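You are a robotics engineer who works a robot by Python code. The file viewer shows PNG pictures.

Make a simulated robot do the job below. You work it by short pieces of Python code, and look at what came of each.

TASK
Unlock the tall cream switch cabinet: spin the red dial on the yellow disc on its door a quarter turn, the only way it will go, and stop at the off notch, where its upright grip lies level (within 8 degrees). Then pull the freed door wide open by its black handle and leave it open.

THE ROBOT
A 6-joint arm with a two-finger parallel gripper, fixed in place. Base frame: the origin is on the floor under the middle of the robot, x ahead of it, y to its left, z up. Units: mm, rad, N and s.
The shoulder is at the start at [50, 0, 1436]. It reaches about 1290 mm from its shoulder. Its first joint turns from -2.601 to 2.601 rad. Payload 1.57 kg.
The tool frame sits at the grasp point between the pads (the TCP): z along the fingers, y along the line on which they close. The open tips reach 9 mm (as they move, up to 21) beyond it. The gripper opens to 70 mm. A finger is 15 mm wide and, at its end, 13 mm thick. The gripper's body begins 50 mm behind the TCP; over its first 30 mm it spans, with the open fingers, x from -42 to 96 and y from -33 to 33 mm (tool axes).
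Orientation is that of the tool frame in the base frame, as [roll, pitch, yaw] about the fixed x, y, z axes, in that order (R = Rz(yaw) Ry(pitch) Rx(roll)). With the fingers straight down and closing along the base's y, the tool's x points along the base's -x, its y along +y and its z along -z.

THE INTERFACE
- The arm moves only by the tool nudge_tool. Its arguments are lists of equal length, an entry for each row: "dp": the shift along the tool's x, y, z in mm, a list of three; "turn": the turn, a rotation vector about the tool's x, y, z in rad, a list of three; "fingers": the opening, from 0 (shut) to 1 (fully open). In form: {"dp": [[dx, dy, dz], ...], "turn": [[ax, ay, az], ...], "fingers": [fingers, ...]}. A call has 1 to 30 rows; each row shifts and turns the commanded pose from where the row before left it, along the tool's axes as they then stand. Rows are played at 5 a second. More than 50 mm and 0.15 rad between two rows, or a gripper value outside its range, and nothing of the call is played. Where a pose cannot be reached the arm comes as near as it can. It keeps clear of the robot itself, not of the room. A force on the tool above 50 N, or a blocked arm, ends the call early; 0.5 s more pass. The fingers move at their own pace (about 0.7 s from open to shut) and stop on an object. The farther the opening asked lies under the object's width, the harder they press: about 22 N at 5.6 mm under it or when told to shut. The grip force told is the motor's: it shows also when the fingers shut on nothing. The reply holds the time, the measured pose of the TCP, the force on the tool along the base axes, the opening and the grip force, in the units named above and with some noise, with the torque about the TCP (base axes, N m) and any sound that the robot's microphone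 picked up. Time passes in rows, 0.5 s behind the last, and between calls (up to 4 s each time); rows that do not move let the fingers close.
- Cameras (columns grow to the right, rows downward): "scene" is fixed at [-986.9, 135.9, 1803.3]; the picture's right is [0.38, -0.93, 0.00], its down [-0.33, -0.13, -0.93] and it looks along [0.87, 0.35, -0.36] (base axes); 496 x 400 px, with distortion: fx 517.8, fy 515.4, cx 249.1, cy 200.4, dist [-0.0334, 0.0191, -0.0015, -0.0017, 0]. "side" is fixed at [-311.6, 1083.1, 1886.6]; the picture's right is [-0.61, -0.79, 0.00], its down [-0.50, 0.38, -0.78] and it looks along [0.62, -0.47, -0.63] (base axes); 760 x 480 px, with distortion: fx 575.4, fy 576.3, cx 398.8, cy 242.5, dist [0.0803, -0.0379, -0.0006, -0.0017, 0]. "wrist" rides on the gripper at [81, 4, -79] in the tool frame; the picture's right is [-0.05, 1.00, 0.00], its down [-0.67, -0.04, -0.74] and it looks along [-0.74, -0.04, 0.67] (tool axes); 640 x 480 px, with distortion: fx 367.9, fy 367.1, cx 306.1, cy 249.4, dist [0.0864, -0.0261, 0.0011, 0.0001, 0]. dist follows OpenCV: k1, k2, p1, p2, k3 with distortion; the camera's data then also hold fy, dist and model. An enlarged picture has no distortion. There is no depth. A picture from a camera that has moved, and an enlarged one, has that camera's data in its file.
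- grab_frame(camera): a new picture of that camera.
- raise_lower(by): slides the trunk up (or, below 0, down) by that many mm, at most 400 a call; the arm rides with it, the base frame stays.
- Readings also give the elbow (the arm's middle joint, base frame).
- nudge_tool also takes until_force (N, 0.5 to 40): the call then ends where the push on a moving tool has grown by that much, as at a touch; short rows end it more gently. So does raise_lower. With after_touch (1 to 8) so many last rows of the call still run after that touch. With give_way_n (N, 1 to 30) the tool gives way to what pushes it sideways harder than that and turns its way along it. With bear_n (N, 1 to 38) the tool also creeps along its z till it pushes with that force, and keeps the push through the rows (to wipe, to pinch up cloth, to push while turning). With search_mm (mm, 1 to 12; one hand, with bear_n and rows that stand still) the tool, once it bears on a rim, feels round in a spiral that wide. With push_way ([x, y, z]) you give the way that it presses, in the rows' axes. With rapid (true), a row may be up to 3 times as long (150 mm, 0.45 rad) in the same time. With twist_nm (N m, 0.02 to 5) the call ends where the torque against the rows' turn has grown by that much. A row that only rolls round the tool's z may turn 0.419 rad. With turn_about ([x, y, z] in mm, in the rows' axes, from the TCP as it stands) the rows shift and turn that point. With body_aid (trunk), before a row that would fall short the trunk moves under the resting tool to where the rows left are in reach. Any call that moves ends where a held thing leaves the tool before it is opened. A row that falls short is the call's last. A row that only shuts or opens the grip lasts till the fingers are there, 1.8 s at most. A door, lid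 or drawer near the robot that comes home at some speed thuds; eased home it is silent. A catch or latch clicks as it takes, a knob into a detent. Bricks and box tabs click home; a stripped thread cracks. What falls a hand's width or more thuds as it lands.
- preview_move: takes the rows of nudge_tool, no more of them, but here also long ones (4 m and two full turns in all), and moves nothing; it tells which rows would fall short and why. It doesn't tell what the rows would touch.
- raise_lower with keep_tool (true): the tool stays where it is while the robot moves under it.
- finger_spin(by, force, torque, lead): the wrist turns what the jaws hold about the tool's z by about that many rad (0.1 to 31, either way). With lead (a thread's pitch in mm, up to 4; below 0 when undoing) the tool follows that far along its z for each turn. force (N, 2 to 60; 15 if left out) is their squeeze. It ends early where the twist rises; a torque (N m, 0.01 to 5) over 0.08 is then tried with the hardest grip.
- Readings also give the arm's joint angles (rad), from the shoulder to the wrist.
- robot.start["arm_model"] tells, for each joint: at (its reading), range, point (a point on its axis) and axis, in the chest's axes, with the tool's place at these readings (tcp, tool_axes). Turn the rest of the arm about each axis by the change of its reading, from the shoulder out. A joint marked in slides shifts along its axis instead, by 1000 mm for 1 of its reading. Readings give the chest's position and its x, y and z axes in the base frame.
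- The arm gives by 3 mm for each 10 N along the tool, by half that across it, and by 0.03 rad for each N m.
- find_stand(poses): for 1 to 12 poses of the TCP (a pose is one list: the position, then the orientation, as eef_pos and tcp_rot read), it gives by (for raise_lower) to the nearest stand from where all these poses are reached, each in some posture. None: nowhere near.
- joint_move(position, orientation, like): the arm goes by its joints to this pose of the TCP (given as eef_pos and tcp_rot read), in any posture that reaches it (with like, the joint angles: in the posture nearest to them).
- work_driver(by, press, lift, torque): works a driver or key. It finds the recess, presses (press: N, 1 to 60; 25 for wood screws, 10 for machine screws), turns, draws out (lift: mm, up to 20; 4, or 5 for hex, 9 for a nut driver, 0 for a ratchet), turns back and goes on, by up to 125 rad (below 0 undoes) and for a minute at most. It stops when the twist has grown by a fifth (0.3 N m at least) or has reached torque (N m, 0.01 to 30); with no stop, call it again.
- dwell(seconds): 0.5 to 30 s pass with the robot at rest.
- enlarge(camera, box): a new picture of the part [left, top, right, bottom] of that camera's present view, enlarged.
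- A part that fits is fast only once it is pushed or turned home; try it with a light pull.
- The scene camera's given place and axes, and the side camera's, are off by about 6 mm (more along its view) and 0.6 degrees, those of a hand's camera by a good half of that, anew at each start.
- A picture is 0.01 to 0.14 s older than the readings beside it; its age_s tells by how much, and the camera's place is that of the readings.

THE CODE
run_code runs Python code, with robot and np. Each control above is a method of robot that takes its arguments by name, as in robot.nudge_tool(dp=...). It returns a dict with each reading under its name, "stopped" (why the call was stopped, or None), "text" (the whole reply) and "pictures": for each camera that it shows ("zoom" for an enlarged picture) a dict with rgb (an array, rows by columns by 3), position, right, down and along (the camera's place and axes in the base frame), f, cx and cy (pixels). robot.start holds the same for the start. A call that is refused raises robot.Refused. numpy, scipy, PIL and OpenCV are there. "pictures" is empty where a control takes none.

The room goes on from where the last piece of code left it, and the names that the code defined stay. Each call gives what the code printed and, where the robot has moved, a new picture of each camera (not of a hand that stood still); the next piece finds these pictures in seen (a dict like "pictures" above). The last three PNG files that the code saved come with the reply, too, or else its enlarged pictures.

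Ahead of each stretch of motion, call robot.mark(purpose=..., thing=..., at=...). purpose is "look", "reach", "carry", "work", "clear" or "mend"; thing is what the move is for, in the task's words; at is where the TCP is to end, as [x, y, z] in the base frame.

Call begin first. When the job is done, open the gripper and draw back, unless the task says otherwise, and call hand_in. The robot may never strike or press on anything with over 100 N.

Request:
begin()

```text
The code runs in /workdir/runs/start0.
time_s: 0.0
eef_pos: [918.9, 151.6, 1249.1]
tcp_rot: [3.14, -0.002, -3.141]
force: [-0.5, -0.4, -0.1]
moment: [-0.01, 0.02, 0.02]
opening: 69.7
grip_force: 0.1
joint angles: [-0.173, 0.0, 0.18, 0.223, 0.0, -1.571, 0.173]
elbow: [820.7, 132.2, 1434.3]
trunk travel left (down, up): [-931.0, 39.0]
chest position: [-0.6, 0.7, 1435.8]
chest axes: [[1.0, 0.0, 0.0], [0.0, 1.0, 0.0], [0.0, 0.0, 1.0]]
at 0 s; pictures: scene, wrist, side
```

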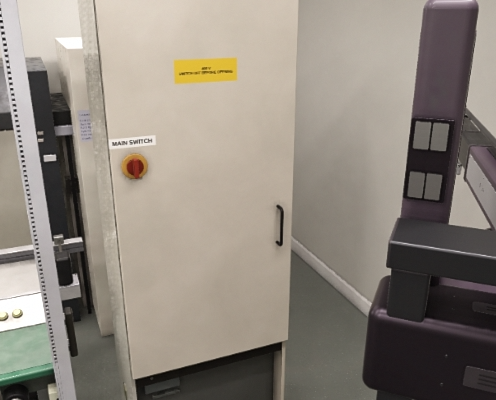

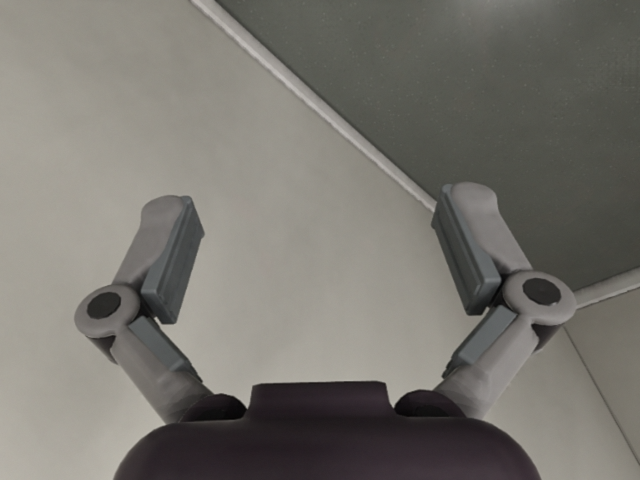

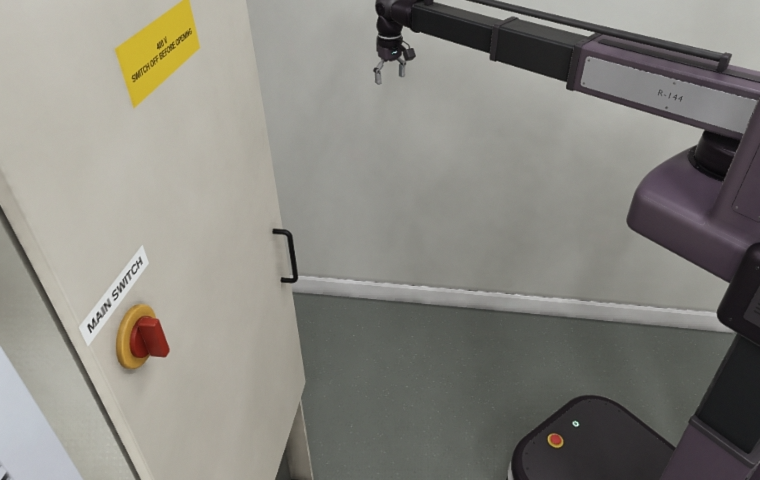

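```python
import json, pprint
s=robot.start
for k,v in s.items():
    if k not in('pictures','text'): print(k, v)
for k,p in s['pictures'].items():
    print(k,{a:(b if a!='rgb' else b.shape) for a,b in p.items()})
z1=robot.enlarge(camera='scene',box=[100,125,180,195])
z2=robot.enlarge(camera='scene',box=[240,190,320,260])
z3=robot.enlarge(camera='side',box=[90,280,210,390])
print(z1['text'])
print({a:(b if a!='rgb' else b.shape) for a,b in z1['pictures']['zoom'].items()})
```

```text
stopped None
time_s 0.0
eef_pos [918.9, 151.6, 1249.1]
tcp_rot [3.14, -0.002, -3.141]
force [-0.5, -0.4, -0.1]
moment [-0.01, 0.02, 0.02]
opening 69.7
grip_force 0.1
joint angles [-0.173, 0.0, 0.18, 0.223, 0.0, -1.571, 0.173]
elbow [820.7, 132.2, 1434.3]
trunk travel left (down, up) [-931.0, 39.0]
chest position [-0.6, 0.7, 1435.8]
chest axes [[1.0, 0.0, 0.0], [0.0, 1.0, 0.0], [0.0, 0.0, 1.0]]
arm_model {'at': [-0.17244, 0.00017, 0.17942, 0.22323, 0.0, -1.5708, 0.17244], 'range': [[-2.56563, 2.56563], [0.0, 0.0], [0.0, 0.31416], [0.0, 0.31416], [-2.86234, 2.86234], [-2.00713, 2.00713], [-3.00197, 3.00197]], 'point': [[50.0, 0.0, -109.8], [50.0, 0.0, 0.2], [581.4, 92.5, 0.2], [821.0, 134.2, 0.2], [821.0, 134.2, 0.2], [919.6, 151.4, 0.2], [919.6, 151.4, -64.8]], 'axis': [[0.0, 0.0, -1.0], [0.0, 0.0, 0.0], [0.9852, 0.1716, 0.0], [0.9852, 0.1716, 0.0], [0.9852, 0.1716, 0.0], [0.1716, -0.9852, 0.0], [0.0, 0.0, -1.0]], 'slides': [False, False, True, True, False, False, False], 'tcp': [919.6, 151.4, -185.9], 'tool_axes': [[-1.0, 0.0, 0.0], [0.0, 1.0, 0.0], [0.0, 0.0, -1.0]]}
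scene {'position': array([-986.9,  135.9, 1803.3]), 'right': array([ 0.3768, -0.9263,  0.    ]), 'down': array([-0.3307, -0.1345, -0.9341]), 'along': array([ 0.8653,  0.352 , -0.357 ]), 'f': 517.8, 'cx': 249.1, 'cy': 200.4, 'fy': 515.4, 'dist': array([-0.0334,  0.0191, -0.0015, -0.0017,  0.    ]), 'model': 'radial', 'age_s': 0.051, 'rgb': (400, 496, 3)}
wrist {'position': array([ 839.1,  156.1, 1330.6]), 'right': array([0.0544, 0.9985, 0.0014]), 'down': array([ 0.6664, -0.0373,  0.7446]), 'along': array([ 0.7435, -0.0395, -0.6675]), 'f': 367.9, 'cx': 306.1, 'cy': 249.4, 'fy': 367.1, 'dist': array([ 0.0864, -0.0261,  0.0011,  0.0001,  0.    ]), 'model': 'radial', 'age_s': 0.042, 'rgb': (480, 640, 3)}
side {'position': array([-311.6, 1083.1, 1886.6]), 'right': array([-0.6091, -0.7931,  0.    ]), 'down': array([-0.4983,  0.3827, -0.778 ]), 'along': array([ 0.617 , -0.4739, -0.6283]), 'f': 575.4, 'cx': 398.8, 'cy': 242.5, 'fy': 576.3, 'dist': array([ 0.0803, -0.0379, -0.0006, -0.0017,  0.    ]), 'model': 'radial', 'age_s': 0.03, 'rgb': (480, 760, 3)}
5.60 times; it has an f, cx and cy of its own
{'position': array([-986.9,  135.9, 1803.3]), 'right': array([ 0.3768, -0.9263,  0.    ]), 'down': array([-0.3307, -0.1345, -0.9341]), 'along': array([ 0.8653,  0.352 , -0.357 ]), 'f': 2899.5, 'cx': 859.2, 'cy': 424.3, 'age_s': 0.051, 'rgb': (394, 496, 3)}
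at 0 s; pictures: 002_zoom.png, 003_zoom.png, 004_zoom.png
```

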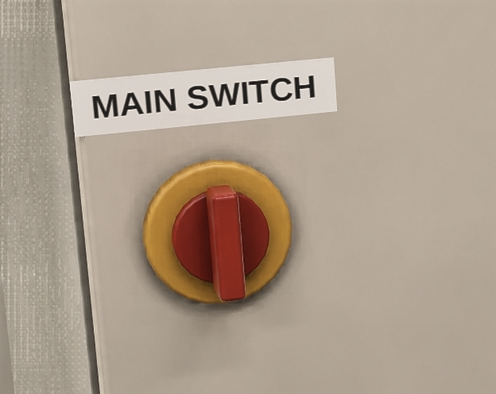

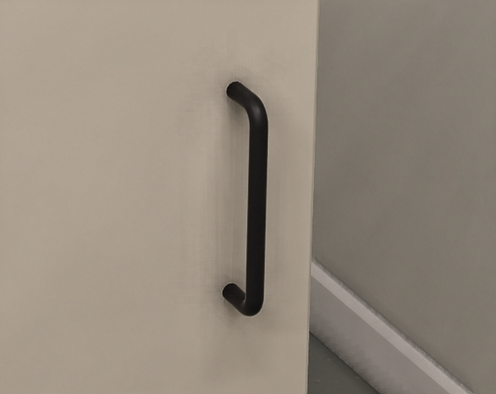

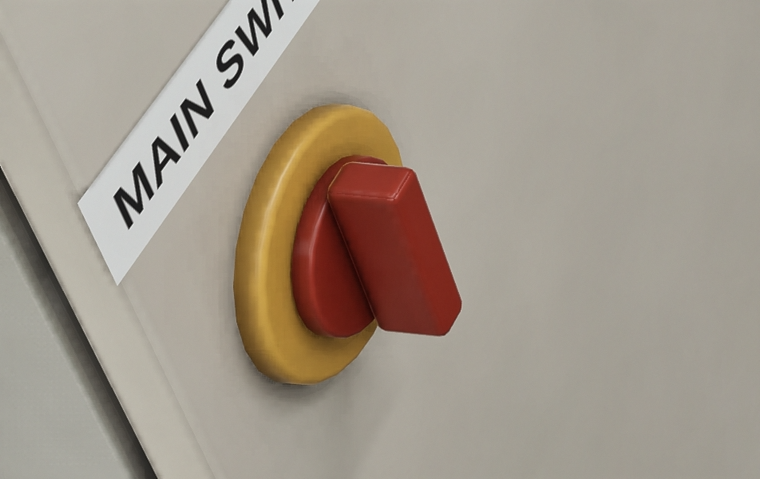

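```python
z4=robot.enlarge(camera='side',box=[240,210,340,300])
z5=robot.enlarge(camera='scene',box=[160,45,250,95])
z6=robot.enlarge(camera='side',box=[100,0,220,115])
Z={i+1:z['pictures']['zoom'] for i,z in enumerate([z1,z2,z3,z4,z5,z6])}
for i in Z: print(i,Z[i]['rgb'].shape,Z[i]['f'],Z[i]['cx'],Z[i]['cy'])
```

```text
1 (394, 496, 3) 2899.5 859.2 424.3
2 (394, 496, 3) 2896.0 74.6 58.2
3 (479, 760, 3) 2537.0 1456.4 -162.3
4 (479, 760, 3) 3072.0 957.3 172.7
5 (394, 496, 3) 2847.2 490.4 918.2
6 (479, 760, 3) 2441.7 1370.5 1006.7
at 0 s; pictures: 005_zoom.png, 006_zoom.png, 007_zoom.png
```

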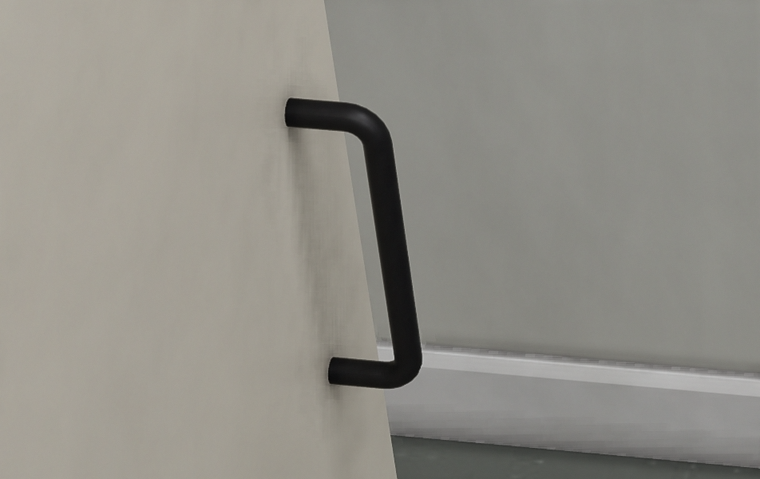

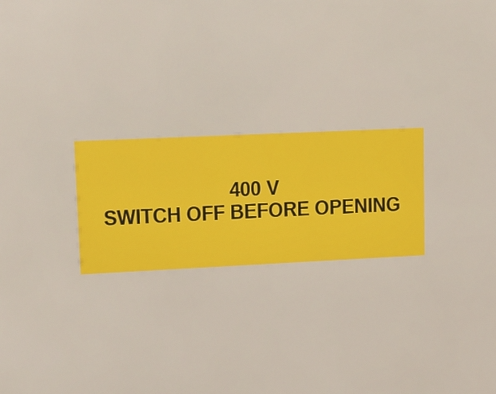

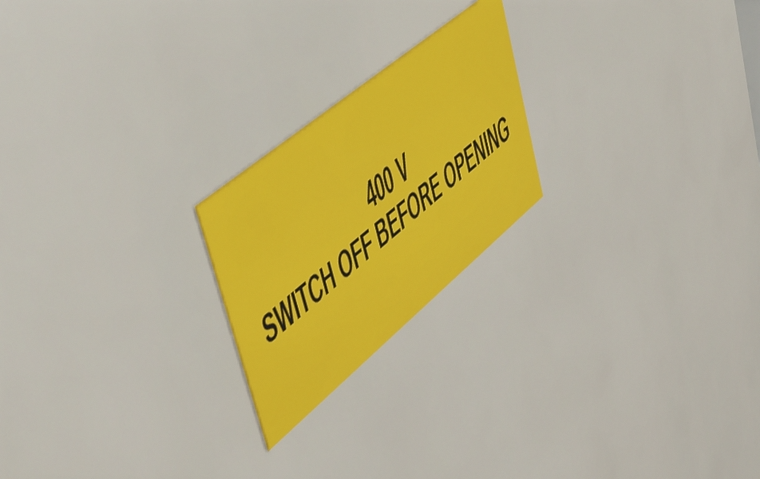

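```python
import cv2
np.set_printoptions(precision=3,suppress=True,linewidth=160)
def ray(p,u,v):
    if 'dist' in p and p.get('dist') is not None:
        K=np.array([[p['f'],0,p['cx']],[0,p.get('fy',p['f']),p['cy']],[0,0,1]])
        x,y=cv2.undistortPoints(np.array([[[u,v]]],float),K,np.array(p['dist'],float))[0,0]
    else:
        x,y=(u-p['cx'])/p['f'],(v-p['cy'])/p['f']
    d=np.array(p['along'])+x*np.array(p['right'])+y*np.array(p['down'])
    return np.array(p['position'],float),d/np.linalg.norm(d)
def proj(p,X):
    X=np.atleast_2d(np.array(X,float))-np.array(p['position'])
    c=np.stack([X@p['right'],X@p['down'],X@p['along']],1)
    K=np.array([[p['f'],0,p['cx']],[0,p.get('fy',p['f']),p['cy']],[0,0,1]])
    d=np.array(p['dist'],float) if p.get('dist') is not None else np.zeros(5)
    return cv2.projectPoints(c,np.zeros(3),np.zeros(3),K,d)[0][:,0]
def tri(*obs):
    A=np.zeros((3,3));b=np.zeros(3);rs=[]
    for p,u,v in obs:
        o,d=ray(p,u,v);M=np.eye(3)-np.outer(d,d);A+=M;b+=M@o;rs.append((o,M))
    X=np.linalg.solve(A,b)
    return X,[round(float(np.linalg.norm(M@(X-o))),1) for o,M in rs]
def onplane(p,u,v,P0,n):
    o,d=ray(p,u,v);t=((P0-o)@n)/(d@n);return o+t*d
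S0=robot.start['pictures']
pts={
'ylabTL':tri((Z[5],76,141.5),(Z[6],197,207)),
'ylabBL':tri((Z[5],81,273.5),(Z[6],269,450)),
'ylabBR':tri((Z[5],424,254.5),(Z[6],542.5,195.5)),
'wlabTL':tri((Z[1],70,81.5),(Z[3],79,204)),
'wlabBL':tri((Z[1],75,137),(Z[3],119,285)),
'wlabTR':tri((Z[1],333.5,57.5),(S0['side'],142.5,245.5)),
'wlabBR':tri((Z[1],337,111),(S0['side'],149,262)),
'hTop':tri((Z[2],234,90),(Z[4],290,112)),
'hBot':tri((Z[2],230,292),(Z[4],333,371)),
'hTopC':tri((Z[2],259,114),(Z[4],375,122)),
'hBotC':tri((Z[2],254,310),(Z[4],411,377)),
'gripTopFrontL':tri((Z[1],214,199),(Z[3],394,199)),
'gripTopFrontR':tri((Z[1],237,196),(Z[3],414,171)),
'gripBotFrontL':tri((Z[1],221,301),(Z[3],444,335)),
'gripBotFrontR':tri((Z[1],245,298),(Z[3],462,306)),
'disc':tri((Z[1],218,232),(Z[3],322,245)),
'doorBR':tri((S0['scene'],288,339),(S0['side'],305,385)),
}
for k,v in pts.items(): print(k,v[0].round(1),v[1])
```

```text
ylabTL [ 393.2  939.2 1644.1] [2.8, 2.8]
ylabBL [ 392.1  940.  1574.1] [3.0, 3.0]
ylabBR [ 536.2  797.8 1572.9] [3.3, 3.3]
wlabTL [ 241.6 1089.  1422.6] [3.4, 3.4]
wlabBL [ 241.4 1089.1 1392.6] [3.3, 3.3]
wlabTR [ 342.4  989.6 1421.5] [3.7, 3.7]
wlabBR [ 342.9  989.3 1392.1] [2.7, 2.7]
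hTop [ 645.   692.5 1119.6] [4.6, 4.6]
hBot [645.4 692.9 976.4] [5.0, 5.0]
hTopC [ 620.8  667.  1116.5] [4.0, 4.0]
hBotC [619.9 668.2 978.7] [5.8, 5.8]
gripTopFrontL [ 263.2 1019.2 1360.1] [3.1, 3.1]
gripTopFrontR [ 271.3 1010.5 1360. ] [3.7, 3.7]
gripBotFrontL [ 262.3 1019.7 1302.8] [3.2, 3.2]
gripBotFrontR [ 271.3 1011.  1302.3] [3.9, 3.9]
disc [ 290.4 1038.4 1331.1] [3.9, 3.9]
doorBR [688.4 655.9 522.1] [11.8, 11.8]
at 0 s; pictures: none, as the robot has not moved
```

```python
za=robot.enlarge(camera='side',box=[0,180,240,480])
zb=robot.enlarge(camera='scene',box=[0,0,250,200])
zc=robot.enlarge(camera='scene',box=[0,200,250,400])
Z[7],Z[8],Z[9]=[z['pictures']['zoom'] for z in (za,zb,zc)]
```

```text
at 0 s; pictures: 008_zoom.png, 009_zoom.png, 010_zoom.png
```

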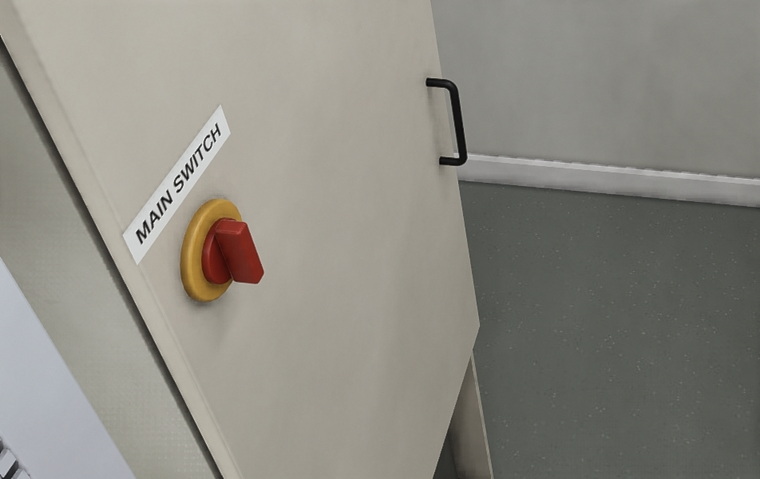

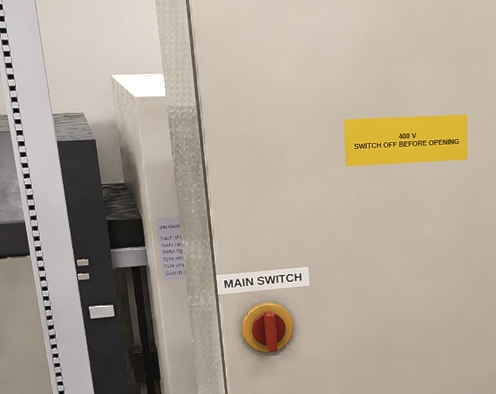

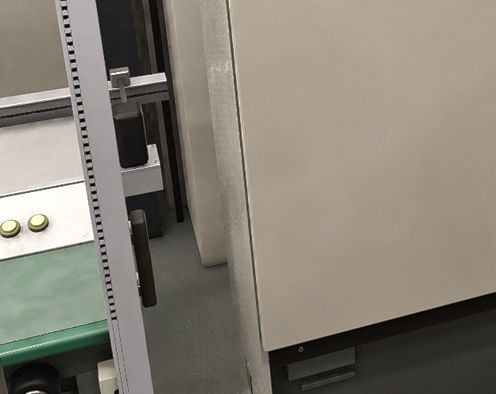

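```python
def hline(p,uvs):
    out=[]
    for u,v in uvs:
        o,d=ray(p,u,v); out.append(np.degrees(np.arctan2(d[1],d[0])))
    return np.array(p['position'][:2]),out
def inter(a,b):
    (o1,h1),(o2,h2)=a,b
    d1=np.array([np.cos(np.radians(np.mean(h1))),np.sin(np.radians(np.mean(h1)))]);d2=np.array([np.cos(np.radians(np.mean(h2))),np.sin(np.radians(np.mean(h2)))])
    t=np.linalg.solve(np.stack([d1,-d2],1),o2-o1);return o1+t[0]*d1
a=hline(Z[8],[(38,0),(93,393)]);b=hline(Z[7],[(0,258),(135,479)]);print(a,b,inter(a,b))
a2=hline(Z[8],[(5,80),(57,390)]);b2=hline(Z[7],[(0,447),(18,475)]);print(a2,b2,inter(a2,b2))
# door's left edge gap
a=hline(Z[1],[(57,0),(96,393)]);b=hline(Z[7],[(0,42),(222,479)]);print(a,b,inter(a,b))
# door's right edge
a=hline(Z[2],[(319,0),(307,393)]);b=hline(Z[4],[(323,0),(397,478)]);print(a,b,inter(a,b))
P=np.array([pts[k][0] for k in ['ylabTL','ylabBL','ylabBR','wlabTL','wlabBL','wlabTR','wlabBR','hTop','hBot']])
c=P[:,:2].mean(0);u,s_,vt=np.linalg.svd(P[:,:2]-c);print(vt,s_)
nd=np.array([*vt[1],0]);nd*=np.sign(nd[0]);P0=np.array([*c,0]);print(np.degrees(np.arctan2(nd[1],nd[0])),nd@P0)
for k,v in pts.items(): print(k,round((v[0]-P0)@nd,1))
for uv in [(64,0),(101,393)]: print(onplane(Z[1],*uv,P0,nd))
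for uv in [(319,0),(307,393)]: print(onplane(Z[2],*uv,P0,nd))
for uv in [(0,0),(245,479),(40,60)]: print(onplane(Z[7],*uv,P0,nd))
print(onplane(Z[9],266,351,P0,nd))
# check of the side camera against the known gripper
print(proj(S0['side'],[[918.9,151.6,1249.1],[918.9,151.6+40,1240],[918.9,151.6-40,1240]]))
zd=robot.enlarge(camera='side',box=[340,0,460,100]);Z[10]=zd['pictures']['zoom']
print(proj(Z[10],[[918.9,151.6,1249.1],[918.9,151.6+35,1240],[918.9,151.6-35,1240]]))
```

```text
(array([-986.9,  135.9]), [np.float64(44.822745528506935), np.float64(45.011772992898756)]) (array([-311.6, 1083.1]), [np.float64(7.587272924297204), np.float64(7.842801041368077)]) [   6.22  1126.156]
(array([-986.9,  135.9]), [np.float64(46.868349491881666), np.float64(46.81759091012913)]) (array([-311.6, 1083.1]), [np.float64(13.549861709031717), np.float64(13.723355013791034)]) [ -36.082 1149.941]
(array([-986.9,  135.9]), [np.float64(37.80400073494323), np.float64(37.81107119401739)]) (array([-311.6, 1083.1]), [np.float64(2.0125747323035985), np.float64(2.3341206618071157)]) [ 261.944 1104.866]
(array([-986.9,  135.9]), [np.float64(17.013211311497592), np.float64(17.000712334286966)]) (array([-311.6, 1083.1]), [np.float64(-23.281626150321436), np.float64(-23.226929254416547)]) [695.285 650.419]
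[[ 0.713 -0.701]
 [ 0.701  0.713]] [614.42    1.414]
45.50962604438755 945.8505761472287
ylabTL -0.3
ylabBL -0.5
ylabBR -0.9
wlabTL 0.4
wlabBL 0.2
wlabTR 0.0
wlabBR 0.2
hTop 0.2
hBot 0.8
hTopC -35.0
hBotC -34.8
gripTopFrontL -34.4
gripTopFrontR -34.9
gripBotFrontL -34.6
gripBotFrontR -34.5
disc -1.6
doorBR 4.5
[ 243.911 1086.284 1468.684]
[ 243.14  1087.042 1249.361]
[ 689.269  648.779 1175.992]
[689.579 648.474 894.004]
[ 236.824 1093.246 1610.395]
[ 240.209 1089.921 1104.912]
[ 241.308 1088.841 1565.327]
[ 246.042 1084.19   539.094]
[[394.833  70.774]
 [383.235  77.593]
 [406.198  70.448]]
[[354.759 337.377]
 [305.272 368.065]
 [403.369 337.87 ]]
at 0 s; pictures: 011_zoom.png
```

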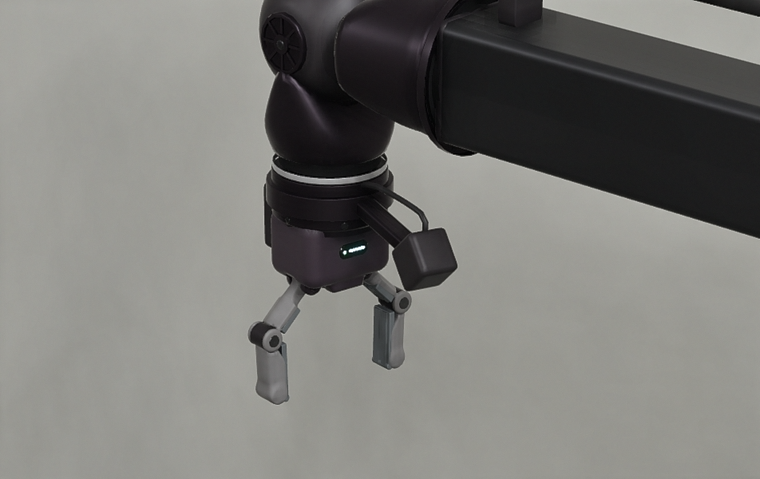

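```python
from scipy.spatial.transform import Rotation as Rot, Slerp
def Rof(r): return Rot.from_euler('xyz',r['tcp_rot']).as_matrix()
def Pof(r): return np.array(r['eef_pos'],float)
def rows(p0,R0,poses):
    dp=[];tn=[];p,R=np.array(p0,float),R0
    for q,Q in poses:
        dp.append((R.T@(q-p)).round(3).tolist());tn.append(Rot.from_matrix(R.T@Q).as_rotvec().round(5).tolist());p,R=np.array(q,float),Q
    return dp,tn
def Rz(a): return Rot.from_rotvec([0,0,a]).as_matrix()
def Rx(a): return Rot.from_rotvec([a,0,0]).as_matrix()
def Ry(a): return Rot.from_rotvec([0,a,0]).as_matrix()
LT=186.1
Rzero=np.array([[0,0,1.],[0,1,0],[-1,0,0]])  # tool at J5=J6=J7=0, arm along +x
def fk(h,r,z,j5,j6,j7):
    R=Rz(h)@Rx(j5)@Ry(-j6)@Rzero@Rz(j7)
    w=np.array([50+r*np.cos(h),r*np.sin(h),z]);return w+LT*R[:,2],R
def ik(p,R,sgn=-1):
    w=p-LT*R[:,2];h=np.arctan2(w[1],w[0]-50);r=np.hypot(w[1],w[0]-50)
    M=Rz(-h)@R;zz=M[:,2];j6=sgn*np.arccos(np.clip(zz[0],-1,1))
    j5=np.arctan2(-zz[1]*sgn,zz[2]*sgn)
    N=(Rx(j5)@Ry(-j6)@Rzero).T@M;j7=np.arctan2(N[1,0],N[0,0])
    return np.array([h,r,w[2],j5,j6,j7])
def show(q): return [round(float(x),1) for x in (np.degrees(q[0]),q[1],q[2],*np.degrees(q[3:]))]
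def Rlevel(head,camup=False):
    z=np.array([np.cos(head),np.sin(head),0]);x=np.array([0,0,1. if camup else -1.]);return np.stack([x,np.cross(z,x),z],1)
p0,R0=Pof(robot.start),Rof(robot.start)
print(show(ik(p0,R0)))
hn=np.arctan2(nd[1],nd[0])
dialF=np.mean([pts[k][0] for k in pts if k.startswith('grip')],0);print(dialF)
pre=dialF-75*nd;Rpre=Rlevel(hn)
print(pre,show(ik(pre,Rpre)))
def ease(N,a=0.2):
    t=(np.arange(N)+.5)/N;v=np.minimum(1,np.minimum(t,1-t)/a);v=0.15+0.85*v;s=np.cumsum(v);return s/s[-1]
def path_w(p0,R0,p1,R1,N,z0=None):
    qa,qb=ik(p0,R0),ik(p1,R1);wa,wb=p0-LT*R0[:,2],p1-LT*R1[:,2];out=[]
    sl=Slerp([0,1],Rot.from_matrix([R0,R1]))
    for s in ease(N):
        w=wa+(wb-wa)*s;R=sl(min(s,1)).as_matrix();out.append((w+LT*R[:,2],R))
    return out
ps=path_w(p0,R0,pre,Rpre,28)
for p,R in ps: print(p.round(0),show(ik(p,R)),round((P0-p)@nd))
dp,tn=rows(p0,R0,ps);print(np.linalg.norm(dp,axis=1).max(),np.linalg.norm(tn,axis=1).max())
r=robot.preview_move(dp=dp,turn=tn,fingers=[1]*len(dp));print(r['text'])
print(robot.find_stand(poses=[[*pre,*Rot.from_matrix(Rpre).as_euler('xyz')]])['text'])
```

```text
[9.9, 882.3, 1435.2, 0.1, -90.1, 9.8]
[ 267.013 1015.104 1331.31 ]
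[ 214.454  961.602 1331.31 ] [87.6, 829.5, 1331.3, -90.0, -42.1, 90.0]
[ 913.  159. 1248.] [10.4, 875.5, 1434.2, 0.3, -89.2, 10.0] 192
[ 904.  172. 1247.] [11.3, 864.3, 1432.5, 0.6, -87.8, 10.3] 189
[ 892.  190. 1245.] [12.5, 848.8, 1430.1, 1.0, -85.7, 10.7] 185
[ 875.  214. 1242.] [14.2, 829.6, 1427.1, 1.3, -83.0, 11.4] 180
[ 855.  243. 1240.] [16.4, 807.2, 1423.4, 1.6, -79.7, 12.2] 174
[ 830.  277. 1239.] [19.2, 782.3, 1419.0, 1.7, -75.8, 13.4] 166
[ 805.  312. 1238.] [22.2, 759.0, 1414.5, 1.5, -71.8, 14.7] 159
[ 779.  348. 1238.] [25.3, 737.8, 1410.0, 0.9, -67.8, 16.4] 152
[ 753.  383. 1239.] [28.6, 719.0, 1405.6, -0.2, -63.9, 18.3] 145
[ 727.  419. 1240.] [32.1, 702.8, 1401.1, -1.8, -60.0, 20.6] 138
[ 700.  454. 1242.] [35.8, 689.2, 1396.7, -4.1, -56.2, 23.4] 131
[ 672.  490. 1245.] [39.5, 678.6, 1392.2, -6.9, -52.6, 26.6] 125
[ 644.  526. 1249.] [43.4, 671.0, 1387.7, -10.6, -49.3, 30.3] 120
[ 614.  561. 1253.] [47.3, 666.5, 1383.3, -15.0, -46.2, 34.5] 115
[ 584.  597. 1258.] [51.3, 665.1, 1378.8, -20.1, -43.6, 39.4] 111
[ 554.  632. 1264.] [55.3, 667.0, 1374.3, -26.1, -41.4, 44.7] 107
[ 522.  667. 1270.] [59.2, 672.1, 1369.9, -32.6, -39.8, 50.4] 104
[ 490.  703. 1276.] [63.1, 680.3, 1365.4, -39.6, -38.6, 56.2] 101
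[ 457.  738. 1283.] [66.8, 691.5, 1360.9, -46.9, -38.0, 62.1] 100
[ 423.  772. 1290.] [70.4, 705.5, 1356.5, -54.2, -37.9, 67.7] 99
[ 388.  807. 1297.] [73.9, 722.3, 1352.0, -61.3, -38.1, 72.9] 99
[ 352.  841. 1304.] [77.2, 741.5, 1347.5, -68.1, -38.7, 77.6] 99
[ 316.  874. 1311.] [80.3, 762.7, 1343.1, -74.5, -39.5, 81.7] 101
[ 285.  902. 1318.] [82.7, 782.3, 1339.4, -79.6, -40.3, 84.7] 103
[ 259.  924. 1323.] [84.6, 799.3, 1336.4, -83.6, -41.0, 86.9] 105
[ 238.  942. 1327.] [86.1, 813.2, 1334.0, -86.7, -41.5, 88.4] 107
[ 223.  954. 1330.] [87.1, 823.3, 1332.3, -88.8, -41.9, 89.4] 109
[ 214.  962. 1331.] [87.6, 829.5, 1331.3, -90.0, -42.1, 90.0] 110
50.002236409984704 0.07401170853317737
would fall short: row 2, 4, 5, 6, 8, 11 (row 2: the arm can't take that pose from this posture; short by 8.0 mm and 0.017 rad; no clear posture reaches the last pose from here; with body_aid the robot looks for a place from which the rows are in reach)
by: None
at 0 s; pictures: scene, wrist, side
```

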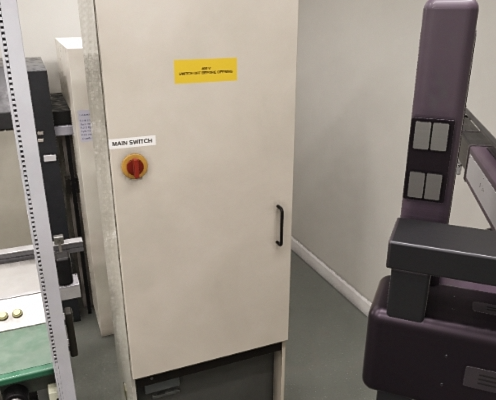

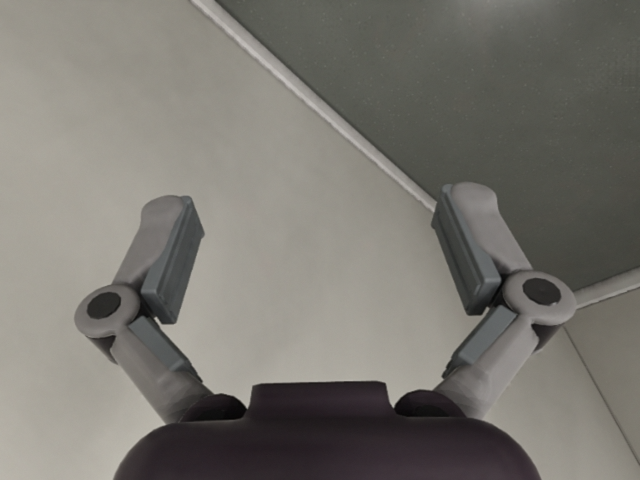

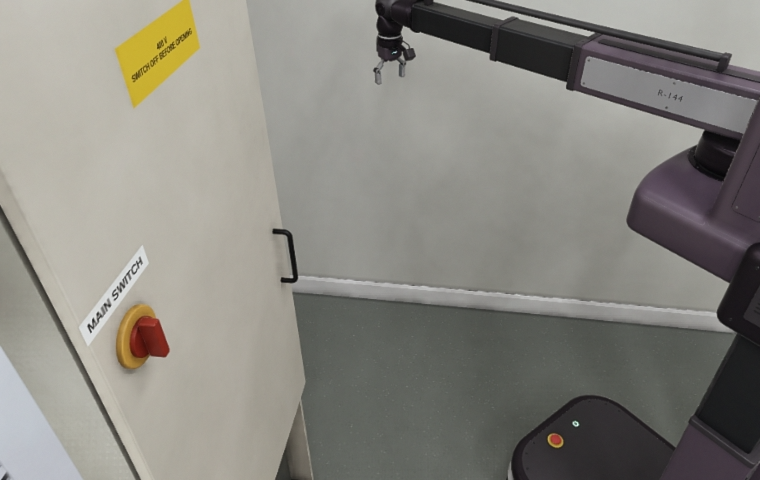

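```python
import warnings;warnings.filterwarnings('ignore')
def pv(ps,p=None,R=None,f=1):
    dp,tn=rows(p0 if p is None else p,R0 if R is None else R,ps)
    try: return robot.preview_move(dp=dp,turn=tn,fingers=[f]*len(dp))['text']
    except robot.Refused as e: return 'REF '+str(e)
for name,d in [('up10',[0,0,10]),('dn10',[0,0,-10]),('dn30',[0,0,-30]),('dn50',[0,0,-50]),('dn100',[0,0,-100]),('back40',[-40,0,0]),('left40',[0,40,0])]:
    print(name,pv([(p0+np.array(d),R0)]))
pre2=pre.copy();pre2[2]=1435.2
print('const z',pv(path_w(p0,R0,pre2,Rpre,29)))
def pose6(p,R): return [*map(float,p),*map(float,Rot.from_matrix(R).as_euler('xyz'))]
for z in (1435.2,1400,1331.3):
    q=pre.copy();q[2]=z
    for cu in (False,True):
        print(z,cu,robot.find_stand(poses=[pose6(q,Rlevel(hn,cu))])['text'])
    print(z,'roll',robot.find_stand(poses=[pose6(q,Rlevel(hn)@Rz(-np.pi/2))])['text'])
print(robot.find_stand(poses=[pose6(p0,R0)])['text'],robot.find_stand(poses=[pose6(p0-[0,0,105],R0)])['text'])
```

```text
up10 would fall short: row 1 (row 1: the arm can't take that pose from this posture; short by 10.0 mm and 0.0 rad; no clear posture reaches the last pose from here; with body_aid the robot looks for a place from which the rows are in reach)
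dn10 would fall short: row 1 (row 1: the arm can't take that pose from this posture; short by 10.0 mm and 0.0 rad; no clear posture reaches the last pose from here; with body_aid the robot looks for a place from which the rows are in reach)
dn30 would fall short: row 1 (row 1: the arm can't take that pose from this posture; short by 30.0 mm and 0.0 rad; no clear posture reaches the last pose from here; with body_aid the robot looks for a place from which the rows are in reach)
dn50 would fall short: row 1 (row 1: the arm can't take that pose from this posture; short by 50.0 mm and 0.0 rad; the last pose is in reach with the trunk moved by -50.0 mm; with body_aid the robot looks for a place from which the rows are in reach)
dn100 would fall short: row 1 (row 1: the arm can't take that pose from this posture; short by 100.0 mm and 0.0 rad; the last pose is in reach with the trunk moved by -100.0 mm; with body_aid the robot looks for a place from which the rows are in reach)
back40 every row is in reach
left40 every row is in reach
const z every row is in reach
1435.2 False by: 0.0
1435.2 True by: 0.0
1435.2 roll by: 0.0
1400 False by: None
1400 True by: None
1400 roll by: None
1331.3 False by: None
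1331.3 True by: None
1331.3 roll by: None
by: 0.0 by: None
at 0 s; pictures: scene, wrist, side
```

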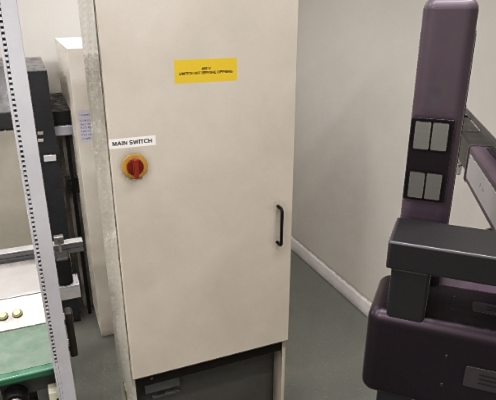

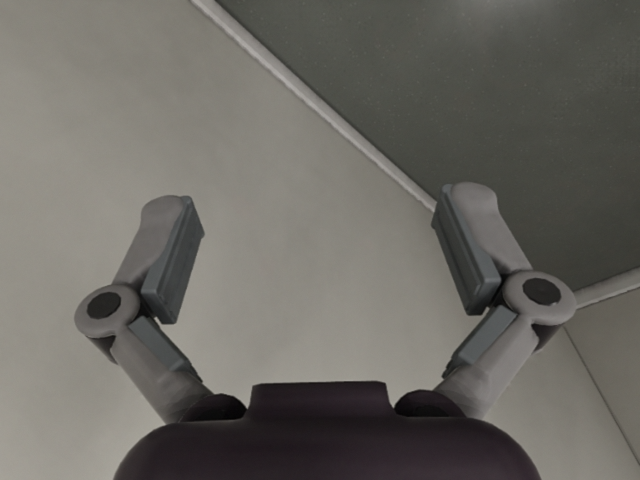

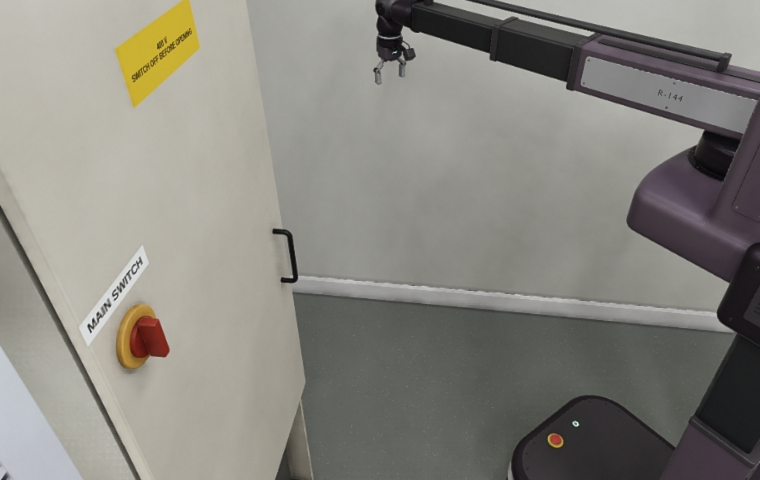

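```python
pre2=dialF-85*nd;pre2[2]=1435.2
ps=path_w(p0,R0,pre2,Rpre,30)
dp,tn=rows(p0,R0,ps);print(np.linalg.norm(dp,axis=1).max(),np.linalg.norm(tn,axis=1).max(),min((P0-p)@nd for p,R in ps))
fg=np.linspace(1,0.65,30).round(3).tolist()
t=robot.preview_move(dp=dp,turn=tn,fingers=fg)['text'];print(t)
if 'every row' in t:
    robot.mark(purpose='reach',thing='red dial',at=[float(x) for x in dialF.round(0)])
    r=robot.nudge_tool(dp=dp,turn=tn,fingers=fg);print(r['text'])
    cp,cR=ps[-1]
    print(show(ik(Pof(r),Rof(r))),Pof(r)-cp,Rot.from_matrix(cR.T@Rof(r)).as_rotvec())
```

```text
47.70607711811987 0.06915397747056924 106.40781058801467
every row is in reach
time_s: 5.9
eef_pos: [285.0, 890.3, 1411.1]
tcp_rot: [2.774, 1.43, -2.77]
force: [0.2, 0.1, 0.5]
moment: [0.0, 0.01, 0.02]
opening: 48.5
grip_force: 0.1
joint angles: [-1.442, 0.0, 0.129, 0.164, -1.367, -0.709, 1.466]
elbow: [136.3, 666.0, 1437.7]
out of reach, approached as far as the arm can: row 26 (row 26: the arm can't take that pose from this posture; short by 18.0 mm and 0.035 rad)
joints allow a turn about the tool's z of: [1.396, -4.363]
trunk travel left (down, up): [-931.0, 39.0]
chest position: [-1.1, 1.0, 1435.5]
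chest axes: [[1.0, 0.0, 0.0003], [0.0, 1.0, -0.0002], [-0.0003, 0.0002, 1.0]]
[82.6, 771.9, 1435.5, -78.4, -40.7, 84.1] [ 77.554 -64.168 -24.1  ] [0.055 0.13  0.054]
at 6 s; pictures: scene, wrist, side
```

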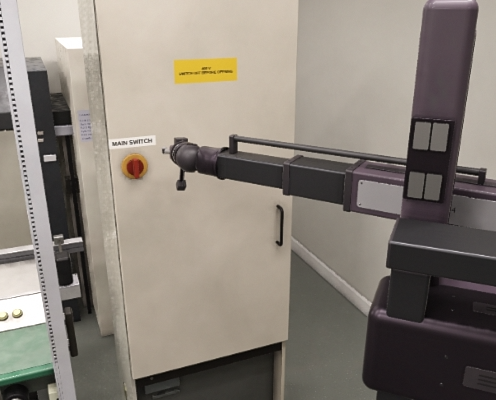

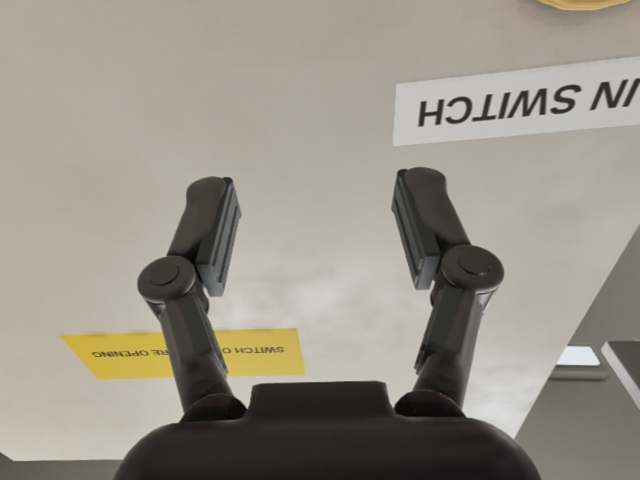

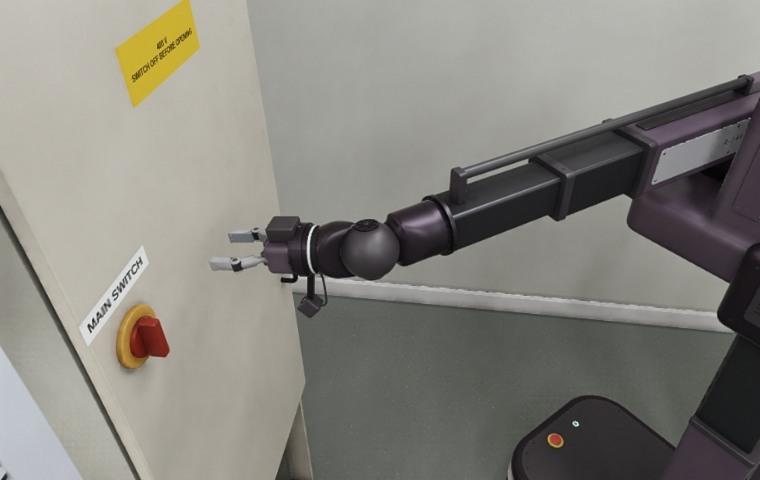

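```python
r1=r;W1=seen['wrist']
print({a:(b if a!='rgb' else b.shape) for a,b in W1.items()})
p1,R1=Pof(r),Rof(r)
for i in (23,24,25,26): print(i+1,ps[i][0].round(1),(p1-ps[i][0]).round(1),Rot.from_matrix(ps[i][1].T@R1).as_rotvec())
for k,uv in {'wlabTR':(392.5,146),'wlabBR':(396,83.5),'ylabBL':(297,328),'ylabTL':(305,375),'ylabBR':(61,335.5)}.items():
    X=onplane(W1,*uv,P0,nd);print(k,proj(W1,pts[k][0]),uv,X.round(1),(X-pts[k][0]).round(1))
ze=robot.enlarge(camera='side',box=[190,200,330,320]);Z[11]=ze['pictures']['zoom']
zf=robot.enlarge(camera='scene',box=[135,125,215,195]);Z[12]=zf['pictures']['zoom']
T=lambda v:p1+R1@np.array(v,float)
for z in (11,12): print(proj(Z[z],[T([0,0,0]),T([0,24.3,16]),T([0,-24.3,16]),T([0,0,-186.1]),T([81,4,-79])]))
```

```text
{'position': array([ 213.5,  837.6, 1341.3]), 'right': array([-0.662,  0.742,  0.104]), 'down': array([-0.432, -0.492,  0.756]), 'along': array([0.612, 0.455, 0.647]), 'f': 367.9, 'cx': 306.1, 'cy': 249.4, 'fy': 367.1, 'dist': array([ 0.086, -0.026,  0.001,  0.   ,  0.   ]), 'model': 'radial', 'age_s': 0.055, 'rgb': (480, 640, 3)}
24 [ 331.   848.4 1396.7] [-46.   41.9  14.4] [-0.031 -0.075 -0.032]
25 [ 298.6  877.3 1407.1] [-13.6  13.    4. ] [-0.008 -0.02  -0.009]
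26 [ 270.7  901.7 1415.9] [ 14.3 -11.4  -4.8] [0.012 0.027 0.011]
27 [ 247.4  921.5 1423.1] [ 37.6 -31.2 -12. ] [0.028 0.065 0.027]
wlabTR [[372.701 119.553]] (392.5, 146) [ 334.4  997.4 1437.4] [-8.   7.8 15.9]
wlabBR [[372.813  58.641]] (396, 83.5) [ 334.5  997.3 1404.4] [-8.4  8.  12.3]
ylabBL [[284.446 307.45 ]] (297, 328) [ 387.4  945.3 1602.4] [-4.7  5.3 28.3]
ylabTL [[293.531 355.722]] (305, 375) [ 388.2  944.6 1678.1] [-5.   5.3 34.1]
ylabBR [[ 52.734 313.23 ]] (61, 335.5) [ 545.   790.5 1605.7] [ 8.8 -7.3 32.8]
[[290.773 166.158]
 [215.003 209.463]
 [276.145 124.505]
 [838.77  169.28 ]
 [565.24  368.862]]
[[240.142 124.501]
 [187.627 122.848]
 [279.206 119.169]
 [325.922 170.871]
 [270.696 304.529]]
at 6 s; pictures: 038_zoom.png, 039_zoom.png
```

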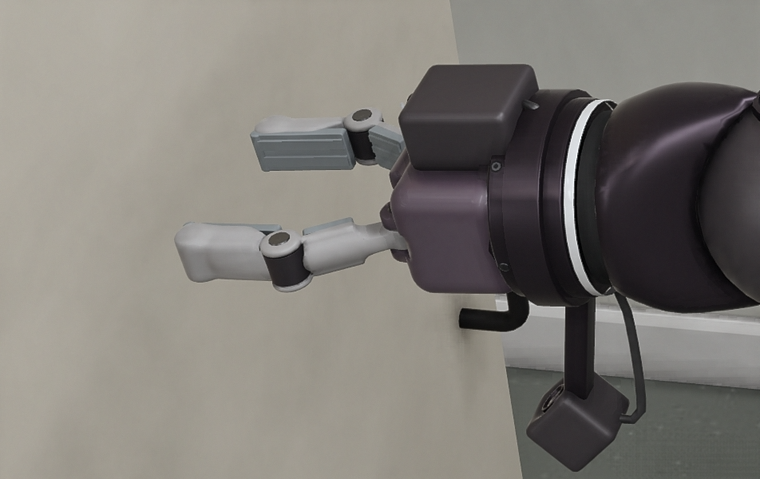

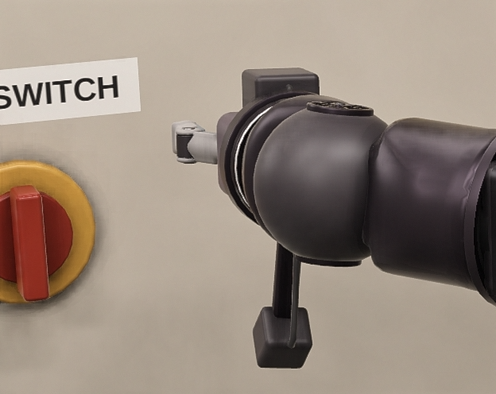

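```python
from scipy.optimize import least_squares
from PIL import Image
zg=robot.enlarge(camera='side',box=[320,200,440,300]);Z[13]=zg['pictures']['zoom']
zh=robot.enlarge(camera='wrist',box=[150,140,490,330]);Z[14]=zh['pictures']['zoom']
zi=robot.enlarge(camera='wrist',box=[40,300,330,400]);Z[15]=zi['pictures']['zoom']
print(proj(Z[13],T([0,0,-186.1])))
```

```text
[[359.201 203.217]]
at 6 s; pictures: 040_zoom.png, 041_zoom.png, 042_zoom.png
```

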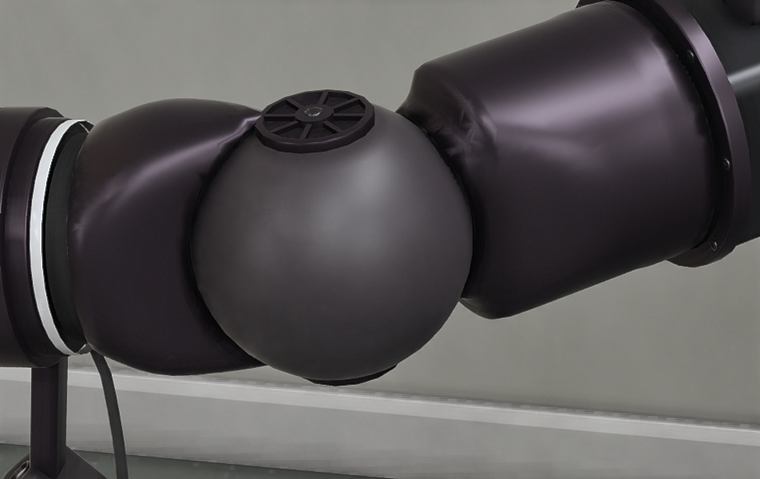

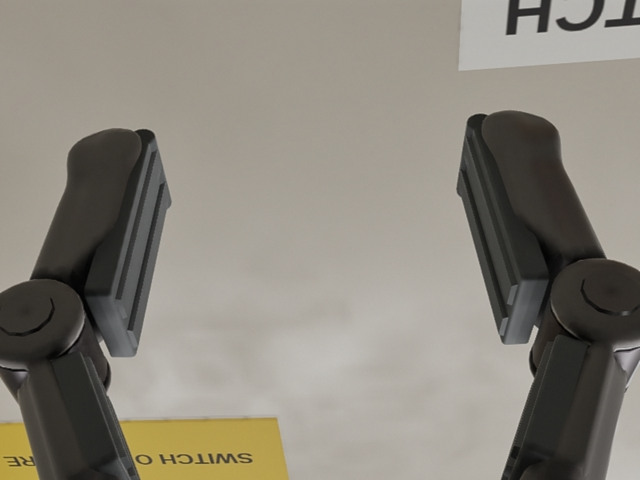

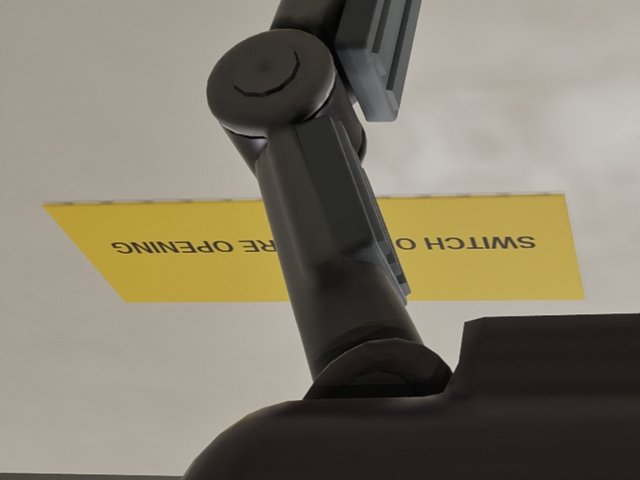

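```python
def adj(p,x,Rt=None):
    # x: 3 shift (mm), 3 rot (rad) in camera axes
    A=np.stack([p['right'],p['down'],p['along']],1);B=A@Rot.from_rotvec(x[3:]).as_matrix()
    q=dict(p);q['position']=np.array(p['position'])+A@x[:3];q['right'],q['down'],q['along']=B.T;return q
# door frame: a along door (to the right), o outward, z up
OBS=[] # (camera, picture, name, u, v, sigma px)
def add(cam,p,name,u,v,s=1.5): OBS.append((cam,p,name,u,v,s))
add('scene',Z[5],'yTL',76,141.5);add('side',Z[6],'yTL',197,207);add('wrist',Z[15],'yTL',584,299)
add('scene',Z[5],'yBL',81,273.5);add('side',Z[6],'yBL',269,450);add('wrist',Z[15],'yBL',564,194)
add('scene',Z[5],'yBR',424,254.5);add('side',Z[6],'yBR',542.5,195.5);add('wrist',Z[15],'yBR',42,205)
add('scene',Z[5],'yTR',423.5,128);add('wrist',Z[15],'yTR',126,302)
add('scene',Z[1],'wTL',70,81.5);add('side',Z[3],'wTL',79,204)
add('scene',Z[1],'wBL',75,137);add('side',Z[3],'wBL',119,285)
add('scene',Z[1],'wTR',333.5,57.5);add('side',Z[7],'wTR',220,104);add('wrist',Z[14],'wTR',458.5,70.5)
add('scene',Z[1],'wBR',337,111);add('side',Z[7],'wBR',230.5,133);add('wrist',W1,'wBR',396,83.5,1)
add('scene',Z[2],'hT',234,90,2.5);add('side',Z[4],'hT',288,112,2.5)
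add('scene',Z[2],'hB',230,292,2.5);add('side',Z[4],'hB',331,371,2.5)
add('scene',Z[1],'gTL',214,199,2.5);add('side',Z[3],'gTL',394,199,2.5)
add('scene',Z[1],'gTR',237,196,2.5);add('side',Z[3],'gTR',414,171,2.5)
add('scene',Z[1],'gBL',221,301,2.5);add('side',Z[3],'gBL',444,335,2.5)
add('scene',Z[1],'gBR',245,298,2.5);add('side',Z[3],'gBR',462,306,2.5)
add('side',Z[13],'ball1',333,244,3);add('scene',Z[12],'ball1',333,183,4)
add('side',Z[11],'padR1',256.5,153,3);add('side',Z[10],'padR0',381.5,365,4)
add('wrist',Z[14],'padRa',155,134,3);add('wrist',Z[14],'padLa',467,119,3)
add('wrist',Z[14],'padRb',171,203,3);add('wrist',Z[14],'padLb',457,190,3)
PAR=dict(head=hn,d=nd@P0,yL=0,yR=200,yT=1644,yB=1574,wL=0,wR=0,wT=1422,wB=1392,ha=0,hT=1119,hB=976,ga=0,gz=1331,gw=6.2,gl=29,go=35,zt=17,px=7.5)
ad=np.array([nd[1],-nd[0],0])
for k,s_ in dict(yL='ylabTL',yR='ylabBR',wL='wlabTL',wR='wlabTR',ha='hTop',ga='disc').items(): PAR[k]=pts[s_][0]@ad
def model(g):
    n=np.array([np.cos(g['head']),np.sin(g['head']),0]);a=np.array([n[1],-n[0],0])
    D=lambda aa,z,o=0:n*(g['d']-o)+a*aa+np.array([0,0,z])
    M={}
    for l in 'yw':
        for tb in 'TB':
            for lr in 'LR': M[l+tb+lr]=D(g[l+lr],g[l+tb])
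    M['hT']=D(g['ha'],g['hT']);M['hB']=D(g['ha'],g['hB'])
    for tb,sz in (('T',1),('B',-1)):
        for lr,sa in (('L',-1),('R',1)): M['g'+tb+lr]=D(g['ga']+sa*g['gw'],g['gz']+sz*g['gl'],g['go'])
    T1=lambda v:p1+R1@np.array(v,float)
    M['ball1']=T1([0,0,-186.1]);M['padR1']=T1([0,-24.25,g['zt']]);M['padR0']=p0+R0@np.array([0,-34.85,9])
    M['padRa']=T1([g['px'],-24.25,g['zt']]);M['padLa']=T1([g['px'],24.25,g['zt']]);M['padRb']=T1([-g['px'],-24.25,g['zt']]);M['padLb']=T1([-g['px'],24.25,g['zt']])
    for f in EXTRA: f(M,g,D)
    return M,D,n,a
EXTRA=[]
def fit(verbose=True):
    global G,CAM
    keys=list(PAR)
    def unpack(x): return dict(zip(keys,x[18:])),dict(scene=x[:6],side=x[6:12],wrist=x[12:18])
    def res(x,pr=False):
        g,c=unpack(x);M,_,_,_=model(g);out=[]
        for cam,p,name,u,v,s in OBS:
            e=(proj(adj(p,c[cam]),M[name])[0]-[u,v]);out+=list(e/s)
            if pr and np.abs(e/s).max()>1.3: print(cam,name,e.round(1))
        for k,m in (('scene',1),('side',1),('wrist',.55)):
            out+=list(c[k]/(m*np.array([4,4,8,.007,.007,.007])))
        out.append((g['px']-7.5)/.7)
        return np.array(out)
    x0=np.r_[np.zeros(18),[PAR[k] for k in keys]]
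    s=least_squares(res,x0,x_scale='jac');G,CAM=unpack(s.x);res(s.x,True)
    sd=np.sqrt(np.diag(np.linalg.pinv(s.jac.T@s.jac)))
    if verbose:
        print('cost',s.cost,{k:(round(float(G[k]),3),round(float(e),2)) for k,e in zip(keys,sd[18:])});print(CAM)
fit()
M,D,n,a=model(G);print(np.degrees(G['head']),'dial front',D(G['ga'],G['gz'],G['go']),'handle',D(G['ha'],(G['hT']+G['hB'])/2,35))
```

```text
cost 9.206166642110265 {'head': (0.787, 0.0), 'd': (930.072, 1.83), 'yL': (-391.392, 2.49), 'yR': (-192.24, 2.94), 'yT': (1654.239, 1.18), 'yB': (1585.01, 0.92), 'wL': (-599.352, 2.43), 'wR': (-459.847, 2.37), 'wT': (1434.792, 0.6), 'wB': (1405.005, 0.6), 'ha': (-42.837, 3.86), 'hT': (1140.23, 2.16), 'hB': (999.92, 2.79), 'ga': (-529.761, 2.46), 'gz': (1344.945, 1.0), 'gw': (5.83, 0.35), 'gl': (28.455, 0.43), 'go': (34.337, 0.75), 'zt': (15.501, 1.31), 'px': (7.35, 0.29)}
{'scene': array([-0.559, -1.066,  4.622,  0.004, -0.002, -0.001]), 'side': array([ 2.145, -5.423, -2.623,  0.006,  0.007, -0.001]), 'wrist': array([-3.674,  1.211,  8.361, -0.001, -0.   ,  0.002])}
45.117852226567784 dial front [ 256.708 1008.508 1344.945] handle [ 601.256  664.439 1070.075]
at 6 s; pictures: none, as the robot has not moved
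```

```python
def okpv(p,R,ps,f):
    dp,tn=rows(p,R,ps)
    return 'every row' in robot.preview_move(dp=dp,turn=tn,fingers=f if isinstance(f,list) else [f]*len(dp))['text']
def lin(p0,R0,p1,R1,N,a=0.25):
    sl=Slerp([0,1],Rot.from_matrix([R0,R1]))
    return [(p0+(p1-p0)*s,sl(min(s,1)).as_matrix()) for s in ease(N,a)]
def go(p,R,ps,f,**kw):
    dp,tn=rows(p,R,ps);f=f if isinstance(f,list) else [f]*len(dp)
    t=robot.preview_move(dp=dp,turn=tn,fingers=f)['text']
    if 'every row' not in t: raise RuntimeError(t)
    r=robot.nudge_tool(dp=dp,turn=tn,fingers=f,**kw);print(r['text'])
    print('q',show(ik(Pof(r),Rof(r))),'err',Pof(r)-ps[-1][0],Rot.from_matrix(ps[-1][1].T@Rof(r)).as_rotvec())
    return r
dial=D(G['ga'],G['gz'],G['go'])
robot.mark(purpose='reach',thing='red dial',at=[float(x) for x in dial.round(0)])
r=robot.raise_lower(by=float(round(G['gz']-1435.5,1)));print(r['text'])
p,R=Pof(r),Rof(r)
tgt=dial-50*n;tgt[2]=(p-LT*R[:,2])[2];Rd=Rlevel(G['head'])
ps=path_w(p,R,tgt,Rd,7)
r=go(p,R,ps,0.65)
```

```text
time_s: 7.5
eef_pos: [286.7, 888.9, 1321.0]
tcp_rot: [2.814, 1.43, -2.732]
force: [0.9, -0.1, 0.3]
moment: [-0.01, -0.02, -0.01]
opening: 48.5
grip_force: 0.0
joint angles: [-1.442, 0.0, 0.129, 0.164, -1.365, -0.709, 1.459]
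elbow: [133.1, 663.7, 1344.1]
trunk travel left (down, up): [-840.0, 130.0]
chest position: [0.8, -0.2, 1344.7]
chest axes: [[1.0, 0.0, 0.0001], [0.0, 1.0, 0.0001], [-0.0001, -0.0001, 1.0]]
time_s: 9.3
eef_pos: [218.8, 972.9, 1344.3]
tcp_rot: [2.499, 1.57, -2.996]
force: [0.1, -0.4, -0.8]
moment: [0.03, -0.02, 0.01]
opening: 45.1
grip_force: 0.0
joint angles: [-1.525, 0.0, 0.164, 0.199, -1.569, -0.74, 1.571]
elbow: [83.7, 742.3, 1343.3]
joints allow a turn about the tool's z of: [1.396, -4.538]
trunk travel left (down, up): [-840.0, 130.0]
chest position: [0.7, 0.0, 1344.7]
chest axes: [[1.0, 0.0, 0.0002], [0.0, 1.0, -0.0001], [-0.0002, 0.0001, 1.0]]
q [87.4, 841.8, 1344.4, -89.9, -42.3, 90.0] err [-2.626 -0.18  -1.427] [-0.001  0.001  0.   ]
at 9 s; pictures: scene, wrist, side
```

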